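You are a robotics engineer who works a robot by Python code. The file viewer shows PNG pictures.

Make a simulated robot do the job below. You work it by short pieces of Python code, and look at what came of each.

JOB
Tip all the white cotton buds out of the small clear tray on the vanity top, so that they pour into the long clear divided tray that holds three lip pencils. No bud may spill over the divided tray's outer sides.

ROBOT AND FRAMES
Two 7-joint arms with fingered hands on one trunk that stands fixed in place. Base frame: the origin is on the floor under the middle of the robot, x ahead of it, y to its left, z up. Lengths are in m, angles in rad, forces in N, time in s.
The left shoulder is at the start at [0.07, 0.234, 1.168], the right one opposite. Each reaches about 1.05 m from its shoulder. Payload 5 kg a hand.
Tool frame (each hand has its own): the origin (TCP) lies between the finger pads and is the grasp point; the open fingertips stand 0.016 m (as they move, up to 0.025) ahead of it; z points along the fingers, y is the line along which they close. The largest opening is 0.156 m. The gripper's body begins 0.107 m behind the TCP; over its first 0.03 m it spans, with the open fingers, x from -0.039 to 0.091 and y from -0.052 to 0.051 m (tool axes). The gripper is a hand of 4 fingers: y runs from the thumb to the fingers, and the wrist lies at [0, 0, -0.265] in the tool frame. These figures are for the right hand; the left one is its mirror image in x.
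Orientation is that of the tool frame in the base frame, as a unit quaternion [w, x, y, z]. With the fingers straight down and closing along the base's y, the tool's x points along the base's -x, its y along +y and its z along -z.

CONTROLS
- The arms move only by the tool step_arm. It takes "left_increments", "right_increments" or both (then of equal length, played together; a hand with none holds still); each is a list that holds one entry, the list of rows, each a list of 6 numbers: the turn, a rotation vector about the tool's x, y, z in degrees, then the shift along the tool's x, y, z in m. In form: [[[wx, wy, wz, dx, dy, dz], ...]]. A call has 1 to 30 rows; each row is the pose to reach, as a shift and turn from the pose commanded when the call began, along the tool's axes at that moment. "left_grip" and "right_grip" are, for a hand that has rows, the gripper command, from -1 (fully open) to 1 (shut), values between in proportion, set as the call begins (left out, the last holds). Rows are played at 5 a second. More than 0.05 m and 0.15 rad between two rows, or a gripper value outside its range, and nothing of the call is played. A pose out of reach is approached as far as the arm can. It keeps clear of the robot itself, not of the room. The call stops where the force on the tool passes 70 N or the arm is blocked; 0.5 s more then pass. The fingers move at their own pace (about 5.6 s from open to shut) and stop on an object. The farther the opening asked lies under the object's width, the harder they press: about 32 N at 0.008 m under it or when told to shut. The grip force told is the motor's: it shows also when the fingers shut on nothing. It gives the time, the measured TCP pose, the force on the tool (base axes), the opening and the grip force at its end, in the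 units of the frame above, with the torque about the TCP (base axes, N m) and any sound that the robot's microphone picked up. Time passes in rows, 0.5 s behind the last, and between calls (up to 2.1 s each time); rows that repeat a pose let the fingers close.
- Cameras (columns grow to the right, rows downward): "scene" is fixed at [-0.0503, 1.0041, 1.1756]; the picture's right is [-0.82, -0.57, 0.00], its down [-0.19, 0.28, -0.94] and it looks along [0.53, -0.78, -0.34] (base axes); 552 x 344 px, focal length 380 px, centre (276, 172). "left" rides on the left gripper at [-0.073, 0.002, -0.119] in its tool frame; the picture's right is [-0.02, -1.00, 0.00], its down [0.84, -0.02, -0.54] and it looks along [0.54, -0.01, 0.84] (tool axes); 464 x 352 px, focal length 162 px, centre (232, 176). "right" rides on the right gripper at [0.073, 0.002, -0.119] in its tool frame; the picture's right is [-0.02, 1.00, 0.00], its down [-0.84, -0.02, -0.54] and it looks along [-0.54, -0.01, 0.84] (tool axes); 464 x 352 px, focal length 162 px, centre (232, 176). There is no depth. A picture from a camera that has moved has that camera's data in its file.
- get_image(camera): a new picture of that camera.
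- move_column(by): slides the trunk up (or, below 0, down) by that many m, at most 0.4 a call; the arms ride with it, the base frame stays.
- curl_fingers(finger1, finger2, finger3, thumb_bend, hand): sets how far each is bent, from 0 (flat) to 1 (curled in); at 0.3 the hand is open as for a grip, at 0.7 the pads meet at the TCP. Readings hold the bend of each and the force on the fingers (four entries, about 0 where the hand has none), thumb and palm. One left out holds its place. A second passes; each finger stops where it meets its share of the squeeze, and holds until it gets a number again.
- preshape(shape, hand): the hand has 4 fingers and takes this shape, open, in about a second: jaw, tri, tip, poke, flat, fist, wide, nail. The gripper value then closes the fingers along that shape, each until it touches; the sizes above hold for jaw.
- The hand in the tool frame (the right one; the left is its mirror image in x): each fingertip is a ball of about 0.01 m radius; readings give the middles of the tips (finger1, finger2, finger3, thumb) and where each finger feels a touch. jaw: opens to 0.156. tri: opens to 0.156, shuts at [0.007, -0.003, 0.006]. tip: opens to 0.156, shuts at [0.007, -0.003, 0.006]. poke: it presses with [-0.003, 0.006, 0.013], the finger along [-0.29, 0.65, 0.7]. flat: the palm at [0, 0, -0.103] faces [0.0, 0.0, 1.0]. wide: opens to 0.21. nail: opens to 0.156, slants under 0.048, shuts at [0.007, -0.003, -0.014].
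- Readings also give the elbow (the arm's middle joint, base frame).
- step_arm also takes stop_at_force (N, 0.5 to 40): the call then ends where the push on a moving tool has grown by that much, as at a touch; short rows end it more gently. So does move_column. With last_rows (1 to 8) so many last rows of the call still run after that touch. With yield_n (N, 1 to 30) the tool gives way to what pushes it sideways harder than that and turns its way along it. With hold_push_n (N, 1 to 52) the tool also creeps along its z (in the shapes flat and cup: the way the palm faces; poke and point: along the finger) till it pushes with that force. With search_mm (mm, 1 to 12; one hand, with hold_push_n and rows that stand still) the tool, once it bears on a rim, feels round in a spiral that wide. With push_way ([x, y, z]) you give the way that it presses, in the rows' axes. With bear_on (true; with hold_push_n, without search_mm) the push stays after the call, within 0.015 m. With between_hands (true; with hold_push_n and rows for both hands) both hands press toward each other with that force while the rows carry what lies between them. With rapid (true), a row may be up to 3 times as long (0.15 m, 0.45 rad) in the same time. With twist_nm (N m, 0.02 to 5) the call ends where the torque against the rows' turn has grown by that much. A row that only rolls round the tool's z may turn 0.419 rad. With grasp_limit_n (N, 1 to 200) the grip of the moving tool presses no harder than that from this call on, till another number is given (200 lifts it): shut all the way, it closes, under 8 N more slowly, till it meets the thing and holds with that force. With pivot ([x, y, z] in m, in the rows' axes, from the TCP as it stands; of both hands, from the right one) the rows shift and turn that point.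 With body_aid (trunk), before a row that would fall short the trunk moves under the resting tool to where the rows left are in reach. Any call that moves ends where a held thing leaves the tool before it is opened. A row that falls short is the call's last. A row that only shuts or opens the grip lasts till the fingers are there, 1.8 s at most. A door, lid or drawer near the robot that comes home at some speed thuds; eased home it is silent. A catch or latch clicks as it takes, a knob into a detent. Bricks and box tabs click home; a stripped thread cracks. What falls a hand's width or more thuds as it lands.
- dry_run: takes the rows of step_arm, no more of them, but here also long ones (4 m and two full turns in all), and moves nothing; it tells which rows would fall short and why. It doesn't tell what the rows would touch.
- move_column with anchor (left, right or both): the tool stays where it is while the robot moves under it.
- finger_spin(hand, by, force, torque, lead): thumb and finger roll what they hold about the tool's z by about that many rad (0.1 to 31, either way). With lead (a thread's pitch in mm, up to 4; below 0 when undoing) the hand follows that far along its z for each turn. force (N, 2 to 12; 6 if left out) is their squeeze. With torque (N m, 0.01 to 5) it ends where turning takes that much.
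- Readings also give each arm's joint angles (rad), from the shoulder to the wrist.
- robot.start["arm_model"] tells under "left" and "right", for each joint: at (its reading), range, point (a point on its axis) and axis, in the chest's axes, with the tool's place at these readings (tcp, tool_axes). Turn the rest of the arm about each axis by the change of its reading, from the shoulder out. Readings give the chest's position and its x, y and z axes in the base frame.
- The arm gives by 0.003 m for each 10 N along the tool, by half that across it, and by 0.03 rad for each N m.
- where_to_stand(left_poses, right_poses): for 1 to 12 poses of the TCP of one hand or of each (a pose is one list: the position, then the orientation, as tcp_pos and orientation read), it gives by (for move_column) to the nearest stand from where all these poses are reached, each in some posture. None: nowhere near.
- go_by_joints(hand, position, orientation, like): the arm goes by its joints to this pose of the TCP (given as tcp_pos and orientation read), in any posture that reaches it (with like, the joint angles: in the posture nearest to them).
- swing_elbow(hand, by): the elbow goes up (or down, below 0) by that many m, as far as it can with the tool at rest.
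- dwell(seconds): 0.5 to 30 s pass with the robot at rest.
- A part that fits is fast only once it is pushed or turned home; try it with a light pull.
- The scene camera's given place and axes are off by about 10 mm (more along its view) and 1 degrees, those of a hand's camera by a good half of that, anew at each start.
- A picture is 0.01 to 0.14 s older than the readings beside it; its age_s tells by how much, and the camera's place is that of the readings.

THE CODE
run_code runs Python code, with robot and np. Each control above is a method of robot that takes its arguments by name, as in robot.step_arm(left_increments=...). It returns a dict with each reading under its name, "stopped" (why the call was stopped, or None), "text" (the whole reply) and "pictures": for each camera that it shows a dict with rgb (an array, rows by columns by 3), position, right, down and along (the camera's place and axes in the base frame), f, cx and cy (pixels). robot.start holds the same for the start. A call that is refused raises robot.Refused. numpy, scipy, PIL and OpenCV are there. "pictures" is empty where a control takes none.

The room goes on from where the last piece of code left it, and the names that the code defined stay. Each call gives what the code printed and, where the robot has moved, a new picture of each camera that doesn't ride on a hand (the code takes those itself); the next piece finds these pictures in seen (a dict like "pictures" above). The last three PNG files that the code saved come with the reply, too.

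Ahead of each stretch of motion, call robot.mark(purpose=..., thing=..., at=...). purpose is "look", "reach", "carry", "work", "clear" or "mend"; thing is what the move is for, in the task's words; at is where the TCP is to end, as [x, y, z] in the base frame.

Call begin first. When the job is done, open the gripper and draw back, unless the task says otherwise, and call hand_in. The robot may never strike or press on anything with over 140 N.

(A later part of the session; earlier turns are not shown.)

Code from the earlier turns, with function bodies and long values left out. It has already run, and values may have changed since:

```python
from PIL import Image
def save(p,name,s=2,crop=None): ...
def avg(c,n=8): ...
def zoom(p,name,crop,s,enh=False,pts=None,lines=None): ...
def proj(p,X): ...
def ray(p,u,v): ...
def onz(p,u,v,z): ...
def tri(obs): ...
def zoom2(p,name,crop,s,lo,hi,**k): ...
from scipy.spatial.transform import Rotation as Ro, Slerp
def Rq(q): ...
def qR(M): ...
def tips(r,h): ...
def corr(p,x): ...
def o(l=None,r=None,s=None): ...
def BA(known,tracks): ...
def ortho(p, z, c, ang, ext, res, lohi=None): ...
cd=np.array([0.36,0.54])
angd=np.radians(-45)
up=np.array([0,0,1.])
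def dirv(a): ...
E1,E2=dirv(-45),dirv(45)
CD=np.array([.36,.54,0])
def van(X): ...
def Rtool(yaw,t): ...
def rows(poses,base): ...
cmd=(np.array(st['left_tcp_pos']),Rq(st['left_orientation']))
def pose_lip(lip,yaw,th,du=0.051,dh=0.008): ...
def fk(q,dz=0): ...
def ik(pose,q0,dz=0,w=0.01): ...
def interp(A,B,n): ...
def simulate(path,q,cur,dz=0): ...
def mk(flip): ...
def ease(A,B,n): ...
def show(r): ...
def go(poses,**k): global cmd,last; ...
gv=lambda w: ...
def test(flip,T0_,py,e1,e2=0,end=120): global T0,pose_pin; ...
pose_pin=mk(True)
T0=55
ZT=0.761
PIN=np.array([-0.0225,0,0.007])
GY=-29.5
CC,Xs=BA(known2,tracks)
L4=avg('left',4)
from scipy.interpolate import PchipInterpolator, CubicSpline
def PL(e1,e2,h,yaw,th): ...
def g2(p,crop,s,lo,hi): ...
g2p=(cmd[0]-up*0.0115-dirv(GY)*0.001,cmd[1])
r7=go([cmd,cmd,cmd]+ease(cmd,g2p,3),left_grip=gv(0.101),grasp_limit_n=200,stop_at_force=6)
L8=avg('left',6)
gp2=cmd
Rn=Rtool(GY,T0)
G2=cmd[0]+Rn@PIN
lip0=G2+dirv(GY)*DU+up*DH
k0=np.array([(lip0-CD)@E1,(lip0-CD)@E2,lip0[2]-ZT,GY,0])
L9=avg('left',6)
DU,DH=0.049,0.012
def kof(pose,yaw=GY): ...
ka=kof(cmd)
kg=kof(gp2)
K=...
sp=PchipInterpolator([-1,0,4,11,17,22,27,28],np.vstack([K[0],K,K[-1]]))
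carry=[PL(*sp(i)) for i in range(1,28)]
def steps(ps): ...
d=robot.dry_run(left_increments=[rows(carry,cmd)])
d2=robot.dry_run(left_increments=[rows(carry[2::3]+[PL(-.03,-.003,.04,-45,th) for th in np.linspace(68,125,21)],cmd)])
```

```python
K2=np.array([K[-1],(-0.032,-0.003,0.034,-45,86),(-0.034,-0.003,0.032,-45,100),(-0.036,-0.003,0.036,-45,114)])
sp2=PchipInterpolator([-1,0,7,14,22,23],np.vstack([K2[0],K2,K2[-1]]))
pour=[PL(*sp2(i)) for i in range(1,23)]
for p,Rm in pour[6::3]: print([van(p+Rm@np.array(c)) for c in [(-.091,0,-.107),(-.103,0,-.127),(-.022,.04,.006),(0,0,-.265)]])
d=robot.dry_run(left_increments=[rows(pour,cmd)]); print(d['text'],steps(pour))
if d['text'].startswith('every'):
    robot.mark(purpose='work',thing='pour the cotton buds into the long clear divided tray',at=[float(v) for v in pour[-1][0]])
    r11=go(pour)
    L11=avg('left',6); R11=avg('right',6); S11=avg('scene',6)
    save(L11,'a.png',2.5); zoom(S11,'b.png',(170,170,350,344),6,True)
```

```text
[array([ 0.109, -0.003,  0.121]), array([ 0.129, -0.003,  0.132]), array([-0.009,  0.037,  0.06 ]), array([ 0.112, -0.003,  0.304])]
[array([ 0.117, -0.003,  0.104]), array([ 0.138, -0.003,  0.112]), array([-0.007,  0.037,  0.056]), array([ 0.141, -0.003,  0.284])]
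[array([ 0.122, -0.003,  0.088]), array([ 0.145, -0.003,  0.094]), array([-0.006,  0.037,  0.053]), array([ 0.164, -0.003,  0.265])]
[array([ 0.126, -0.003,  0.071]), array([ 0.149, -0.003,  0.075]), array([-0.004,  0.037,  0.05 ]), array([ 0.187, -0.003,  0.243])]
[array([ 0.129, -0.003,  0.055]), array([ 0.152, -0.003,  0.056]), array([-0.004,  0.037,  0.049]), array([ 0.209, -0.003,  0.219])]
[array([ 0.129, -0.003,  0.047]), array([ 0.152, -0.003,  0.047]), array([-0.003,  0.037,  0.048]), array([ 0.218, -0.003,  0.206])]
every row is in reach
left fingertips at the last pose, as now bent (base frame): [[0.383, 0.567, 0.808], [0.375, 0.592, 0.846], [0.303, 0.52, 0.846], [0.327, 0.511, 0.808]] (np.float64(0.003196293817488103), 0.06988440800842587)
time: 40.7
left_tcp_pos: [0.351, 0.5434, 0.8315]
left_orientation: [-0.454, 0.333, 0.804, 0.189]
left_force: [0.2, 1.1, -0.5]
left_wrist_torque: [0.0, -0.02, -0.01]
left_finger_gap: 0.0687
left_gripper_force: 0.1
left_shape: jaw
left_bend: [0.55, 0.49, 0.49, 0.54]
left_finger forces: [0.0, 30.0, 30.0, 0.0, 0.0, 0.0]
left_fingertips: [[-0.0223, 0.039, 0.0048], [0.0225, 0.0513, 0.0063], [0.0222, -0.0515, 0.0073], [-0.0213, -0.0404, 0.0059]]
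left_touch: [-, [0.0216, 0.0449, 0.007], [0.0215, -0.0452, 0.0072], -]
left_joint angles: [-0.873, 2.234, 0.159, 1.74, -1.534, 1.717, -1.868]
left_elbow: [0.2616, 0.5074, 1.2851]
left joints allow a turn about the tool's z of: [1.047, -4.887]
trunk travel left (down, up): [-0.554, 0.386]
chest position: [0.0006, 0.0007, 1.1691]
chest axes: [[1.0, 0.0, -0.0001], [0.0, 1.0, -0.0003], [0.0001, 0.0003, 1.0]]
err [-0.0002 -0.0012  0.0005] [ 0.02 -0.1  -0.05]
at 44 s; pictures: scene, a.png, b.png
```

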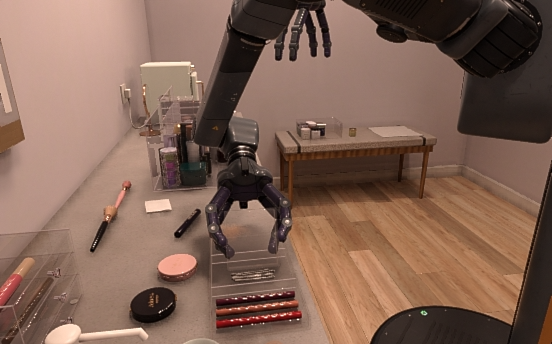

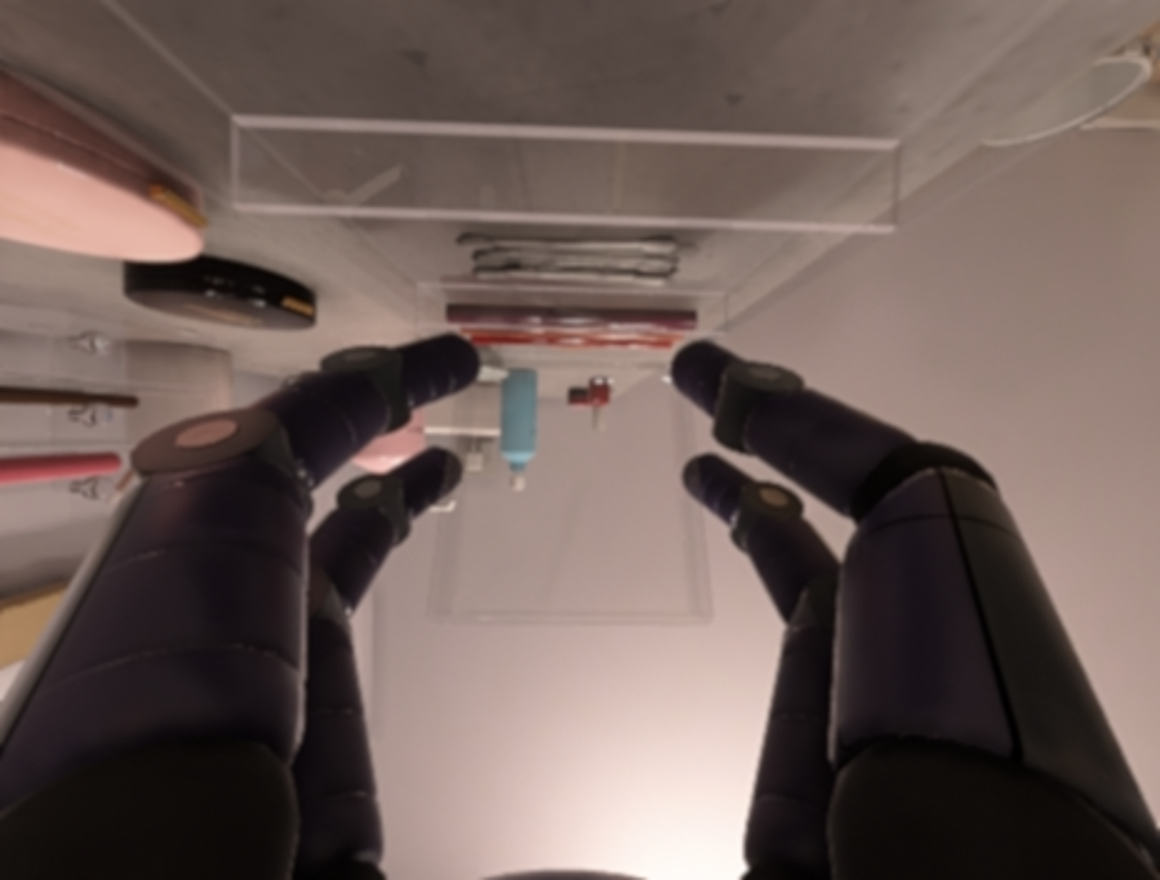

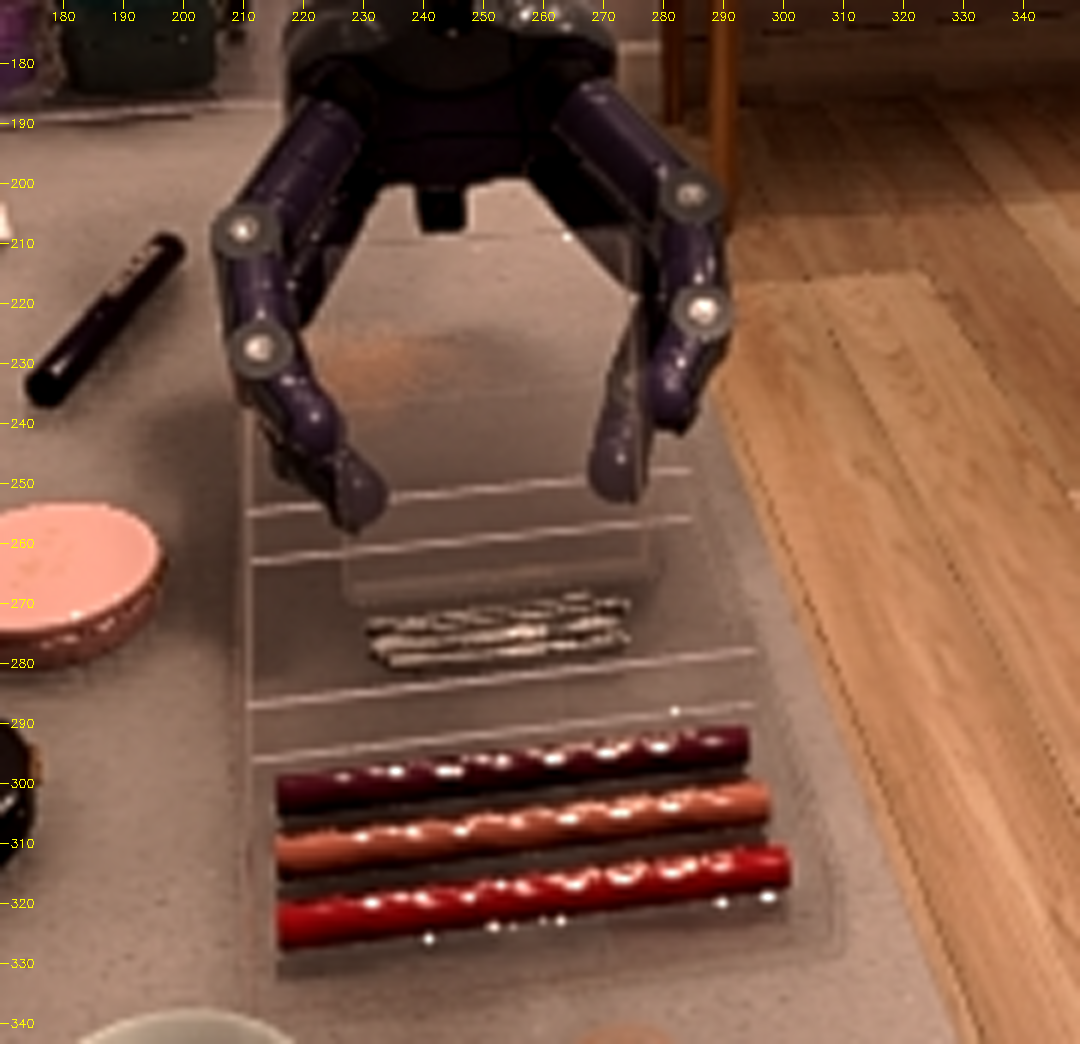

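```python
ke=kg+[0.004,0,0,0,0]
K3=np.array([K2[-1],(0.0,-0.003,0.062,-44,85),(0.10,-0.008,0.072,-39,42),(0.24,-0.022,0.066,-31,6),ke+[0,0,0.008,0,0]])
sp3=PchipInterpolator([-1,0,7,15,24,31,32],np.vstack([K3[0],K3,K3[-1]]))
back=[PL(*sp3(i)) for i in range(1,32)]
print(kg,steps(back))
d=robot.dry_run(left_increments=[rows(back[1:-1]+[PL(*ke)],cmd)]); print(d['text'])
for p,Rm in back[::3]: print([van(p+Rm@np.array(c)) for c in [(-.091,0,-.107),(.022,0,.006),(0,0,-.265)]])
zoom(L11,'a.png',(160,80,300,260),6,True)
```

```text
[ 2.82448742e-01 -2.69126733e-02  2.17000000e-02 -2.95000000e+01
  0.00000000e+00] (np.float64(0.016431735324293855), 0.10061901662148745)
every row is in reach
left fingertips at the last pose, as now bent (base frame): [[0.541, 0.363, 0.807], [0.526, 0.386, 0.77], [0.476, 0.297, 0.77], [0.502, 0.295, 0.807]]
[array([ 0.13 , -0.003,  0.051]), array([-0.026, -0.003,  0.087]), array([ 0.216, -0.003,  0.212])]
[array([ 0.137, -0.002,  0.098]), array([-0.023, -0.003,  0.101]), array([ 0.188, -0.002,  0.273])]
[array([ 0.139, -0.001,  0.152]), array([-0.015, -0.003,  0.11 ]), array([ 0.139, -0.001,  0.334])]
[array([0.14 , 0.   , 0.192]), array([ 0.002, -0.005,  0.11 ]), array([ 0.09 , -0.002,  0.367])]
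[array([ 0.139, -0.001,  0.222]), array([ 0.033, -0.009,  0.103]), array([ 0.041, -0.009,  0.375])]
[array([ 0.142, -0.006,  0.235]), array([ 0.069, -0.015,  0.093]), array([ 0.008, -0.022,  0.358])]
[array([ 0.152, -0.017,  0.236]), array([ 0.117, -0.023,  0.08 ]), array([-0.007, -0.044,  0.32 ])]
[array([ 0.168, -0.03 ,  0.226]), array([ 0.167, -0.031,  0.067]), array([-0.003, -0.069,  0.276])]
[array([ 0.186, -0.039,  0.215]), array([ 0.201, -0.035,  0.056]), array([ 0.012, -0.084,  0.246])]
[array([ 0.204, -0.045,  0.191]), array([ 0.227, -0.039,  0.033]), array([ 0.029, -0.092,  0.212])]
[array([ 0.212, -0.048,  0.176]), array([ 0.239, -0.04 ,  0.019]), array([ 0.037, -0.096,  0.192])]
at 46 s; pictures: scene, a.png
```

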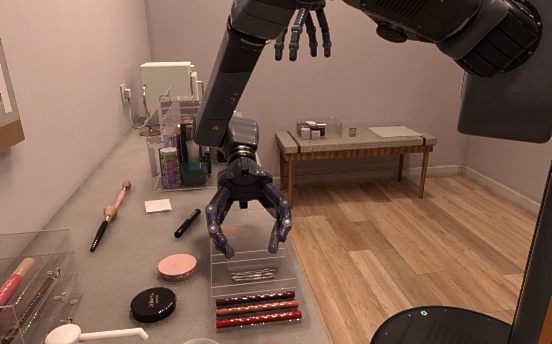

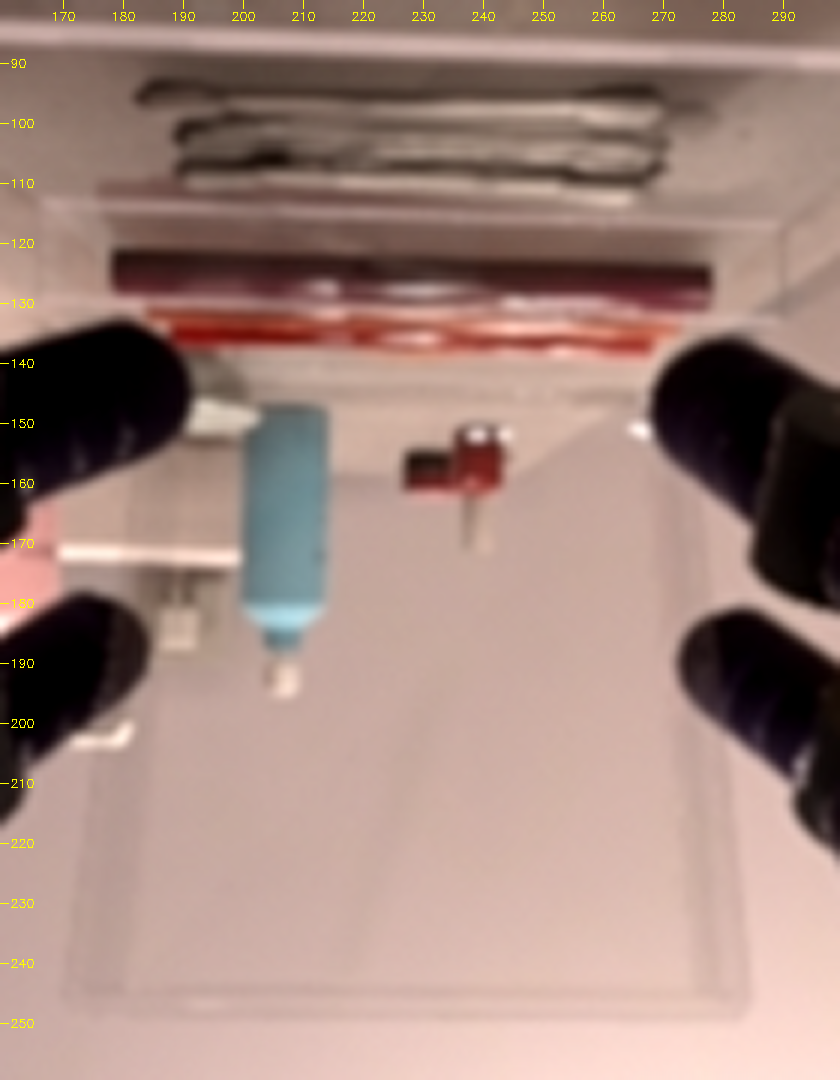

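```python
robot.mark(purpose='carry',thing='empty small clear tray',at=[float(v) for v in PL(*ke)[0]])
r12=go(back[1:])
L12=avg('left',6)
if not r12['stopped'] and np.linalg.norm(np.array(r12['left_tcp_pos'])-cmd[0])<0.006:
    r13=go(interp(cmd,PL(*(ke-[0,0,0.002,0,0])),4),stop_at_force=3)
L13=avg('left',6); R13=avg('right',6); S13=avg('scene',6)
Image.fromarray(np.hstack([g2(p,(155,130,300,260),4,70,200) for p in (L8,L12,L13)])).save('a.png')
zoom(S13,'b.png',(170,170,350,344),6,True); zoom(R13,'c.png',(290,40,390,130),9,True)
```

```text
time: 52.6
left_tcp_pos: [0.5068, 0.3378, 0.7983]
left_orientation: [0.446, 0.225, 0.858, -0.115]
left_force: [0.6, -0.4, -0.9]
left_wrist_torque: [-0.01, 0.0, 0.0]
left_finger_gap: 0.0687
left_gripper_force: 0.1
left_shape: jaw
left_bend: [0.55, 0.49, 0.49, 0.54]
left_finger forces: [0.0, 29.9, 29.9, 0.0, 0.1, 0.0]
left_fingertips: [[-0.0223, 0.039, 0.0048], [0.0225, 0.0513, 0.0063], [0.0222, -0.0515, 0.0073], [-0.0213, -0.0404, 0.0059]]
left_touch: [-, [0.0223, 0.044, 0.0068], [0.0216, -0.0451, 0.0071], -]
left_joint angles: [1.642, 1.972, -2.361, 2.159, -0.852, 0.147, -2.869]
left_elbow: [-0.0438, 0.5676, 1.1375]
left joints allow a turn about the tool's z of: [0.524, -6.283]
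trunk travel left (down, up): [-0.554, 0.386]
chest position: [0.0008, 0.0007, 1.1699]
chest axes: [[1.0, 0.0, -0.0002], [0.0, 1.0, -0.0003], [0.0002, 0.0003, 1.0]]
err [-0.0003 -0.0012 -0.0028] [0.23 0.01 0.21]
time: 55.3
left_tcp_pos: [0.5081, 0.3378, 0.7949]
left_orientation: [0.447, 0.225, 0.858, -0.115]
left_force: [0.7, 0.5, 0.8]
left_wrist_torque: [-0.02, 0.06, -0.01]
left_finger_gap: 0.0687
left_gripper_force: 0.1
left_shape: jaw
left_bend: [0.55, 0.49, 0.49, 0.54]
left_finger forces: [0.0, 30.2, 29.9, 0.0, 0.0, 0.0]
left_fingertips: [[-0.0223, 0.039, 0.0048], [0.0225, 0.0513, 0.0063], [0.0222, -0.0515, 0.0073], [-0.0213, -0.0404, 0.0059]]
left_touch: [-, [0.0221, 0.0447, 0.0067], [0.0218, -0.0453, 0.007], -]
left_joint angles: [1.737, 1.993, -2.429, 2.135, -0.965, 0.183, -2.779]
left_elbow: [-0.0492, 0.5619, 1.1256]
left joints allow a turn about the tool's z of: [0.524, -6.283]
trunk travel left (down, up): [-0.554, 0.386]
chest position: [0.0004, 0.0005, 1.1693]
chest axes: [[1.0, 0.0, 0.0001], [0.0, 1.0, -0.0001], [-0.0001, 0.0001, 1.0]]
stopped in row 4 (left hand): the force on the tool changed by as much as was asked; the commanded pose now lies on the row's line, as far along as the tool got
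err [ 0.001  -0.0012  0.0038] [ 0.2  -0.09  0.23]
at 59 s; pictures: scene, a.png, b.png, c.png
```

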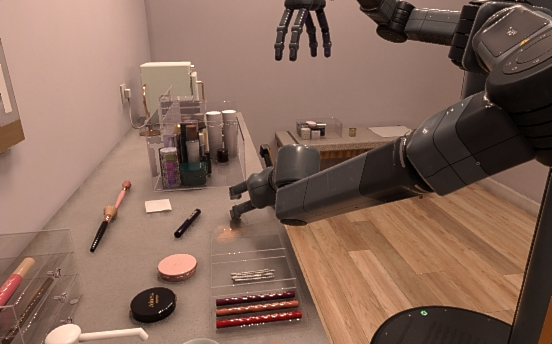

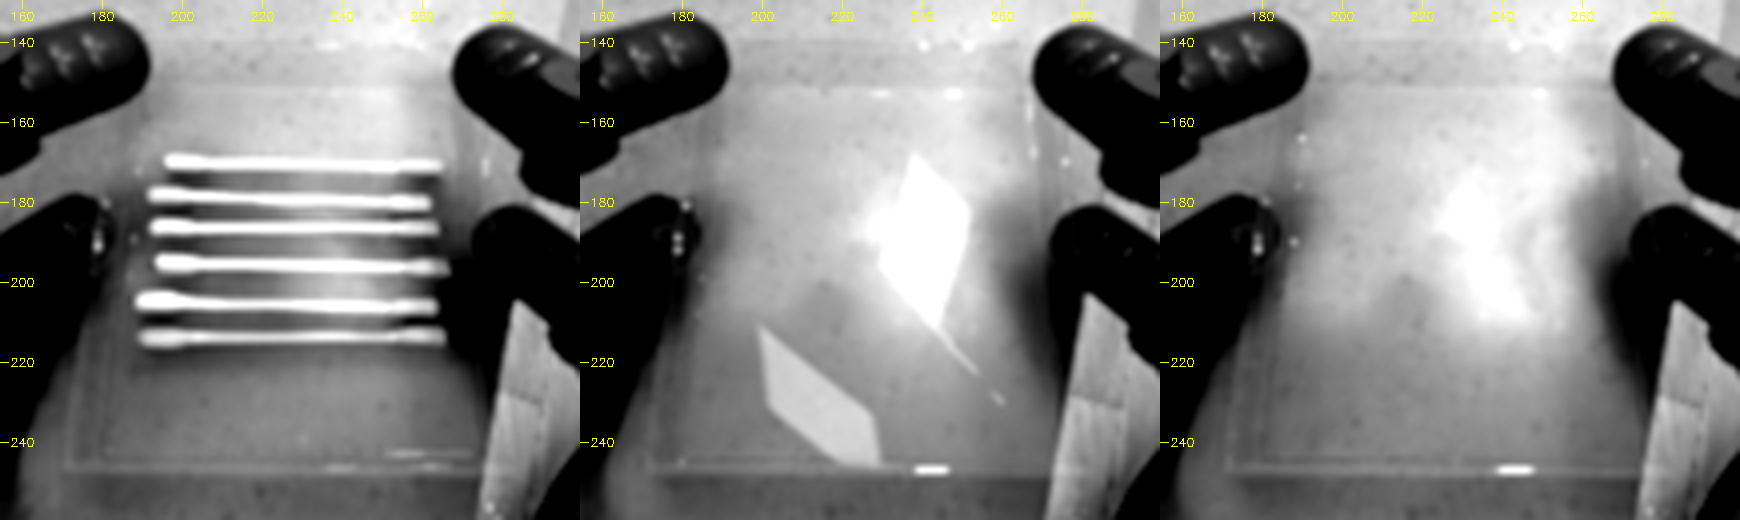

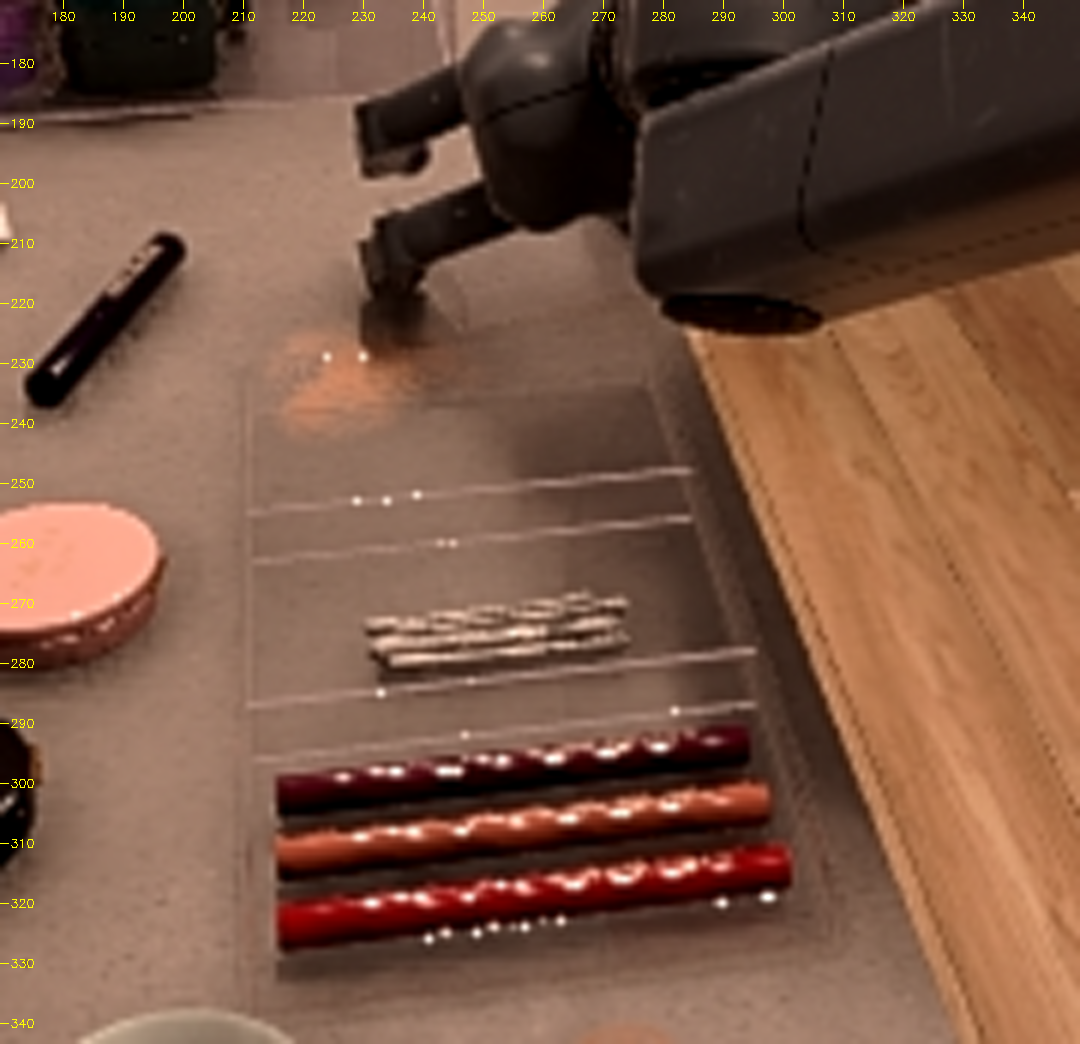

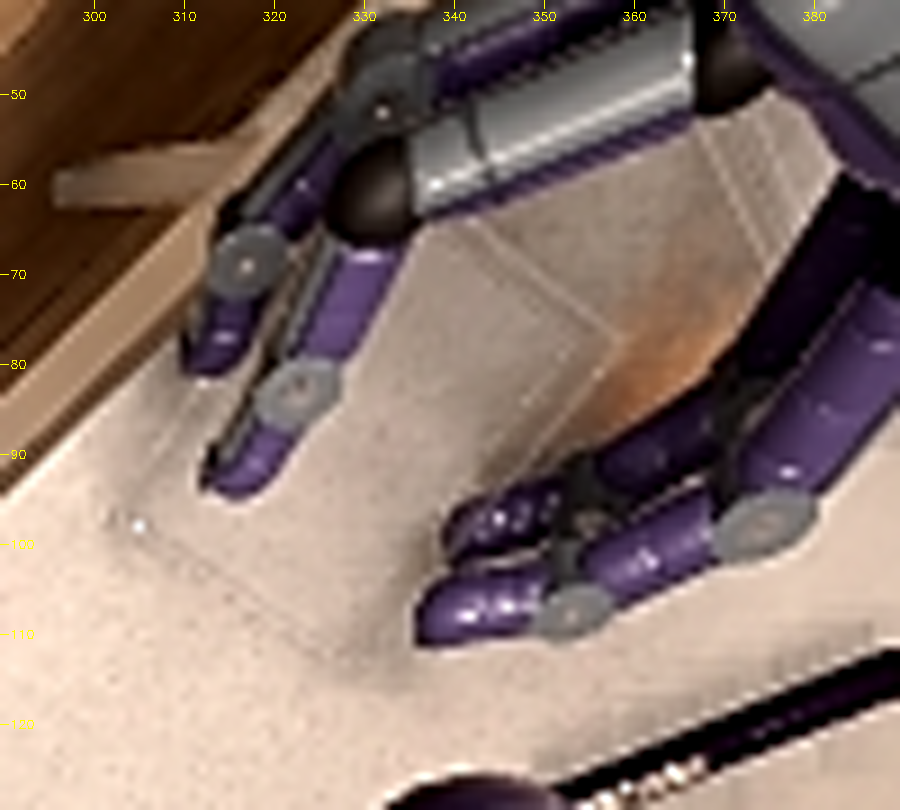

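```python
end=pose_pin(CD+E1*.17+E2*-.03+up*(ZT+.20),-35,15)
mid=(cmd[0]+up*.06,cmd[1])
robot.mark(purpose='clear',thing='empty small clear tray',at=[float(v) for v in end[0]])
r14=go([cmd],left_grip=gv(0.115))
if max(r14['left_finger forces'])<0.6 and r14['left_finger_gap']>0.097:
    sl=Slerp([0,1],Ro.from_matrix([cmd[1],end[1]])); ret=[]
    for s in np.linspace(0,1,15)[1:]:
        e=min(1,s*s*(3-2*s)); dp=end[0]-cmd[0]; ret.append((cmd[0]+dp*np.array([e**2,e**2,e]),sl(e**1.7).as_matrix()))
    d=robot.dry_run(left_increments=[rows(ret,cmd)]); print(d['text'],steps(ret))
    if d['text'].startswith('every'): r15=go(ret,left_grip=-1)
L15=avg('left',8); R15=avg('right',6); S15=avg('scene',6)
save(L15,'a.png',2.5); save(R15,'b.png',2.5)
Image.fromarray(ortho(corr(L15,CC['left']),0.766,cd,angd,(-.2,.34,-.13,.11),.0004)).save('c.png')
```

```text
time: 61.1
left_tcp_pos: [0.5081, 0.3378, 0.7945]
left_orientation: [0.446, 0.225, 0.858, -0.115]
left_force: [0.6, -0.1, 0.2]
left_mean force: [-0.25, 0.06, 1.25]
left_wrist_torque: [-0.04, -0.01, 0.01]
left_finger_gap: 0.1118
left_gripper_force: 0.1
left_shape: jaw
left_bend: [0.41, 0.41, 0.41, 0.42]
left_finger forces: [0.1, 0.0, 0.1, 0.1, 0.0, 0.1]
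left_fingertips: [[-0.0224, 0.067, 0.0071], [0.0225, 0.0661, 0.0061], [0.0214, -0.0667, 0.007], [-0.0221, -0.0673, 0.0055]]
left_joint angles: [1.737, 1.991, -2.429, 2.135, -0.965, 0.182, -2.779]
left_elbow: [-0.0492, 0.5619, 1.1256]
left joints allow a turn about the tool's z of: [0.524, -6.283]
trunk travel left (down, up): [-0.554, 0.386]
chest position: [0.0006, 0.0006, 1.1692]
chest axes: [[1.0, 0.0, -0.0001], [0.0, 1.0, -0.0002], [0.0001, 0.0002, 1.0]]
err [ 0.      0.     -0.0004] [ 0.03  0.1  -0.01]
every row is in reach
left fingertips at the last pose, as now bent (base frame): [[0.531, 0.429, 0.971], [0.497, 0.454, 0.96], [0.42, 0.345, 0.961], [0.455, 0.32, 0.972]] (np.float64(0.02025384630397253), 0.0917679626787204)
time: 64.3
left_tcp_pos: [0.4757, 0.3905, 0.9722]
left_orientation: [0.127, 0.3, 0.945, -0.042]
left_force: [0.0, 0.2, 0.3]
left_wrist_torque: [-0.01, 0.01, 0.0]
left_finger_gap: 0.1555
left_gripper_force: 0.1
left_shape: jaw
left_bend: [0.3, 0.3, 0.3, 0.3]
left_finger forces: [0.0, 0.1, 0.1, 0.1, 0.0, 0.0]
left_fingertips: [[-0.0219, 0.0873, 0.006], [0.0214, 0.0869, 0.0064], [0.0224, -0.0866, 0.0063], [-0.0215, -0.0866, 0.0062]]
left_joint angles: [1.283, 1.805, -1.19, 2.075, -1.377, 1.375, -1.904]
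left_elbow: [0.0243, 0.5826, 1.1961]
left joints allow a turn about the tool's z of: [1.047, -4.887]
trunk travel left (down, up): [-0.554, 0.386]
chest position: [0.0007, 0.0006, 1.1693]
chest axes: [[1.0, 0.0, -0.0002], [0.0, 1.0, -0.0002], [0.0002, 0.0002, 1.0]]
err [ 0.0004  0.0033 -0.0014] [-0.36 -0.19 -0.25]
at 64 s; pictures: scene, a.png, b.png, c.png
```

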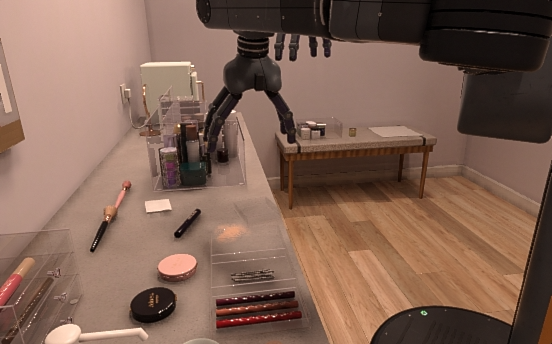

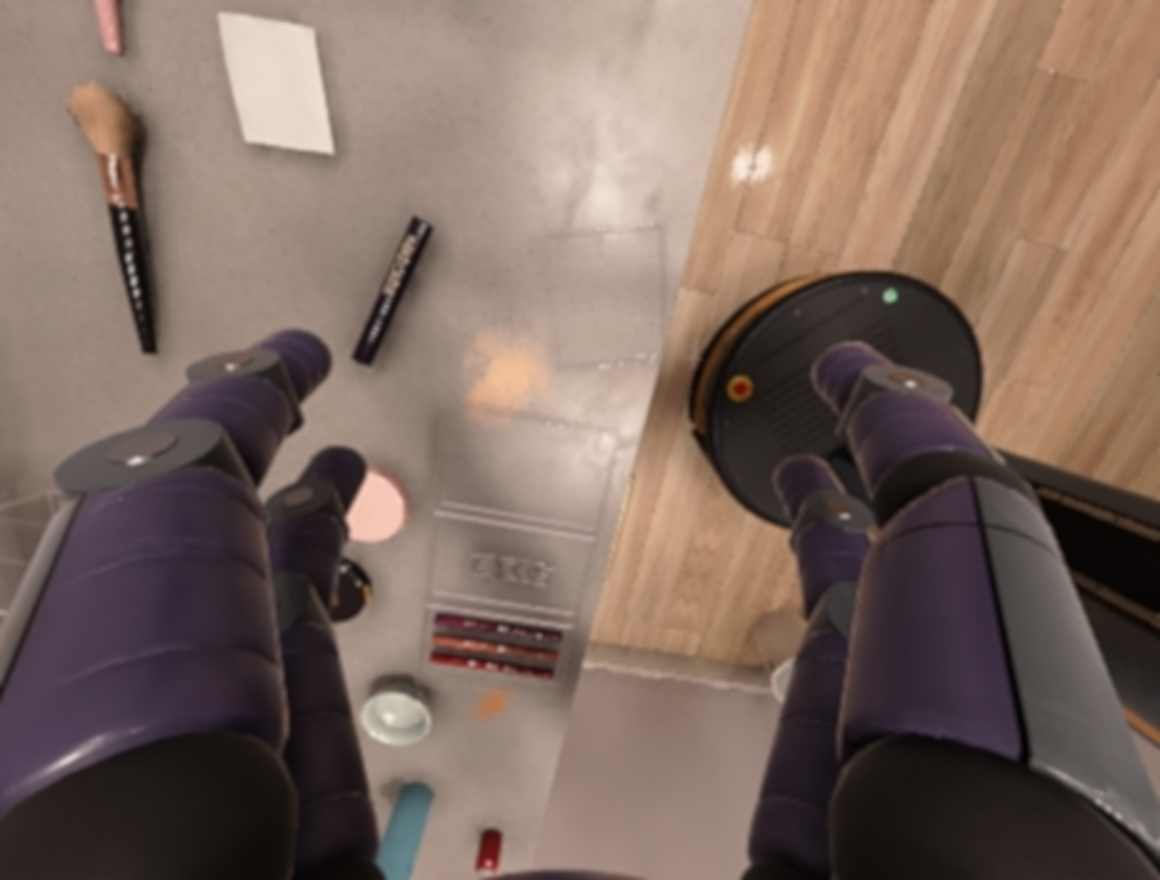

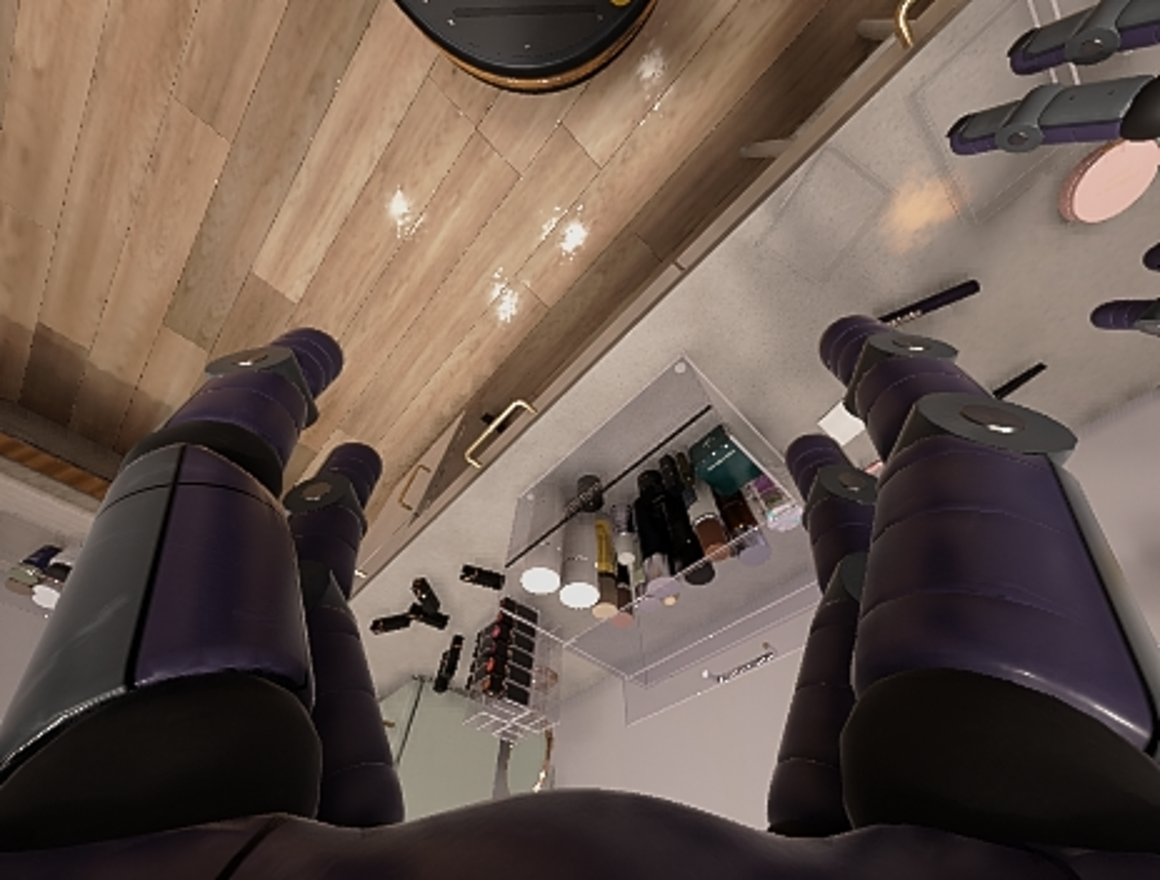

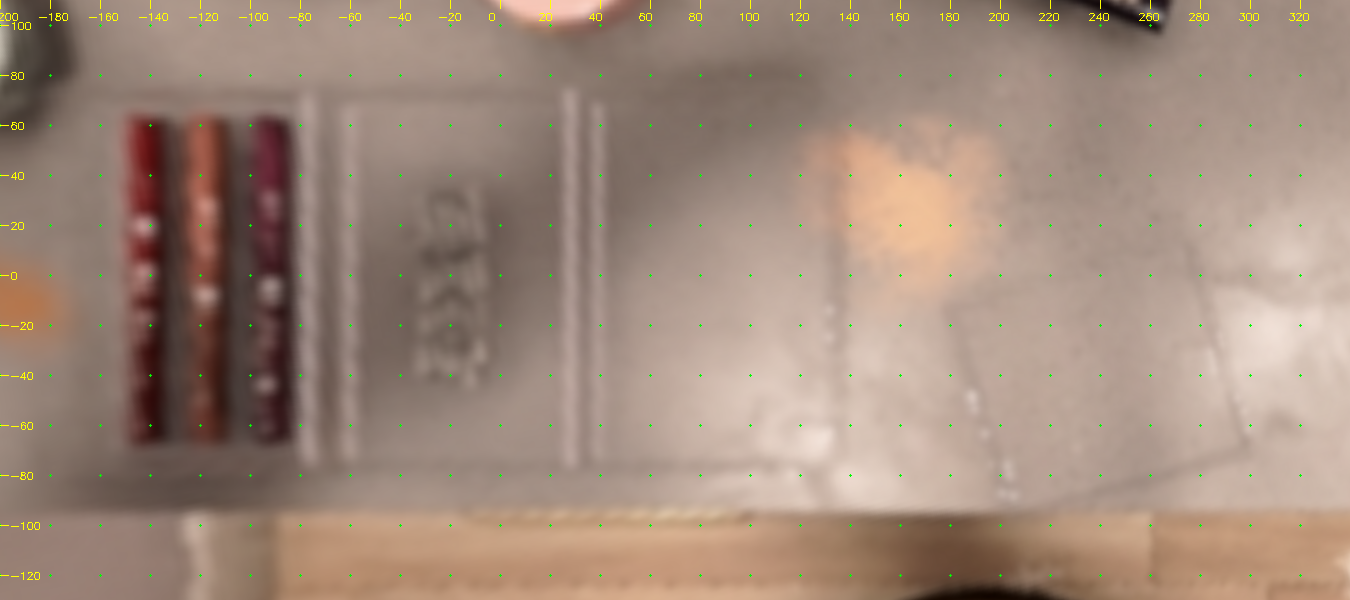

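Request:
hand_in()

```text
Handed in.
```

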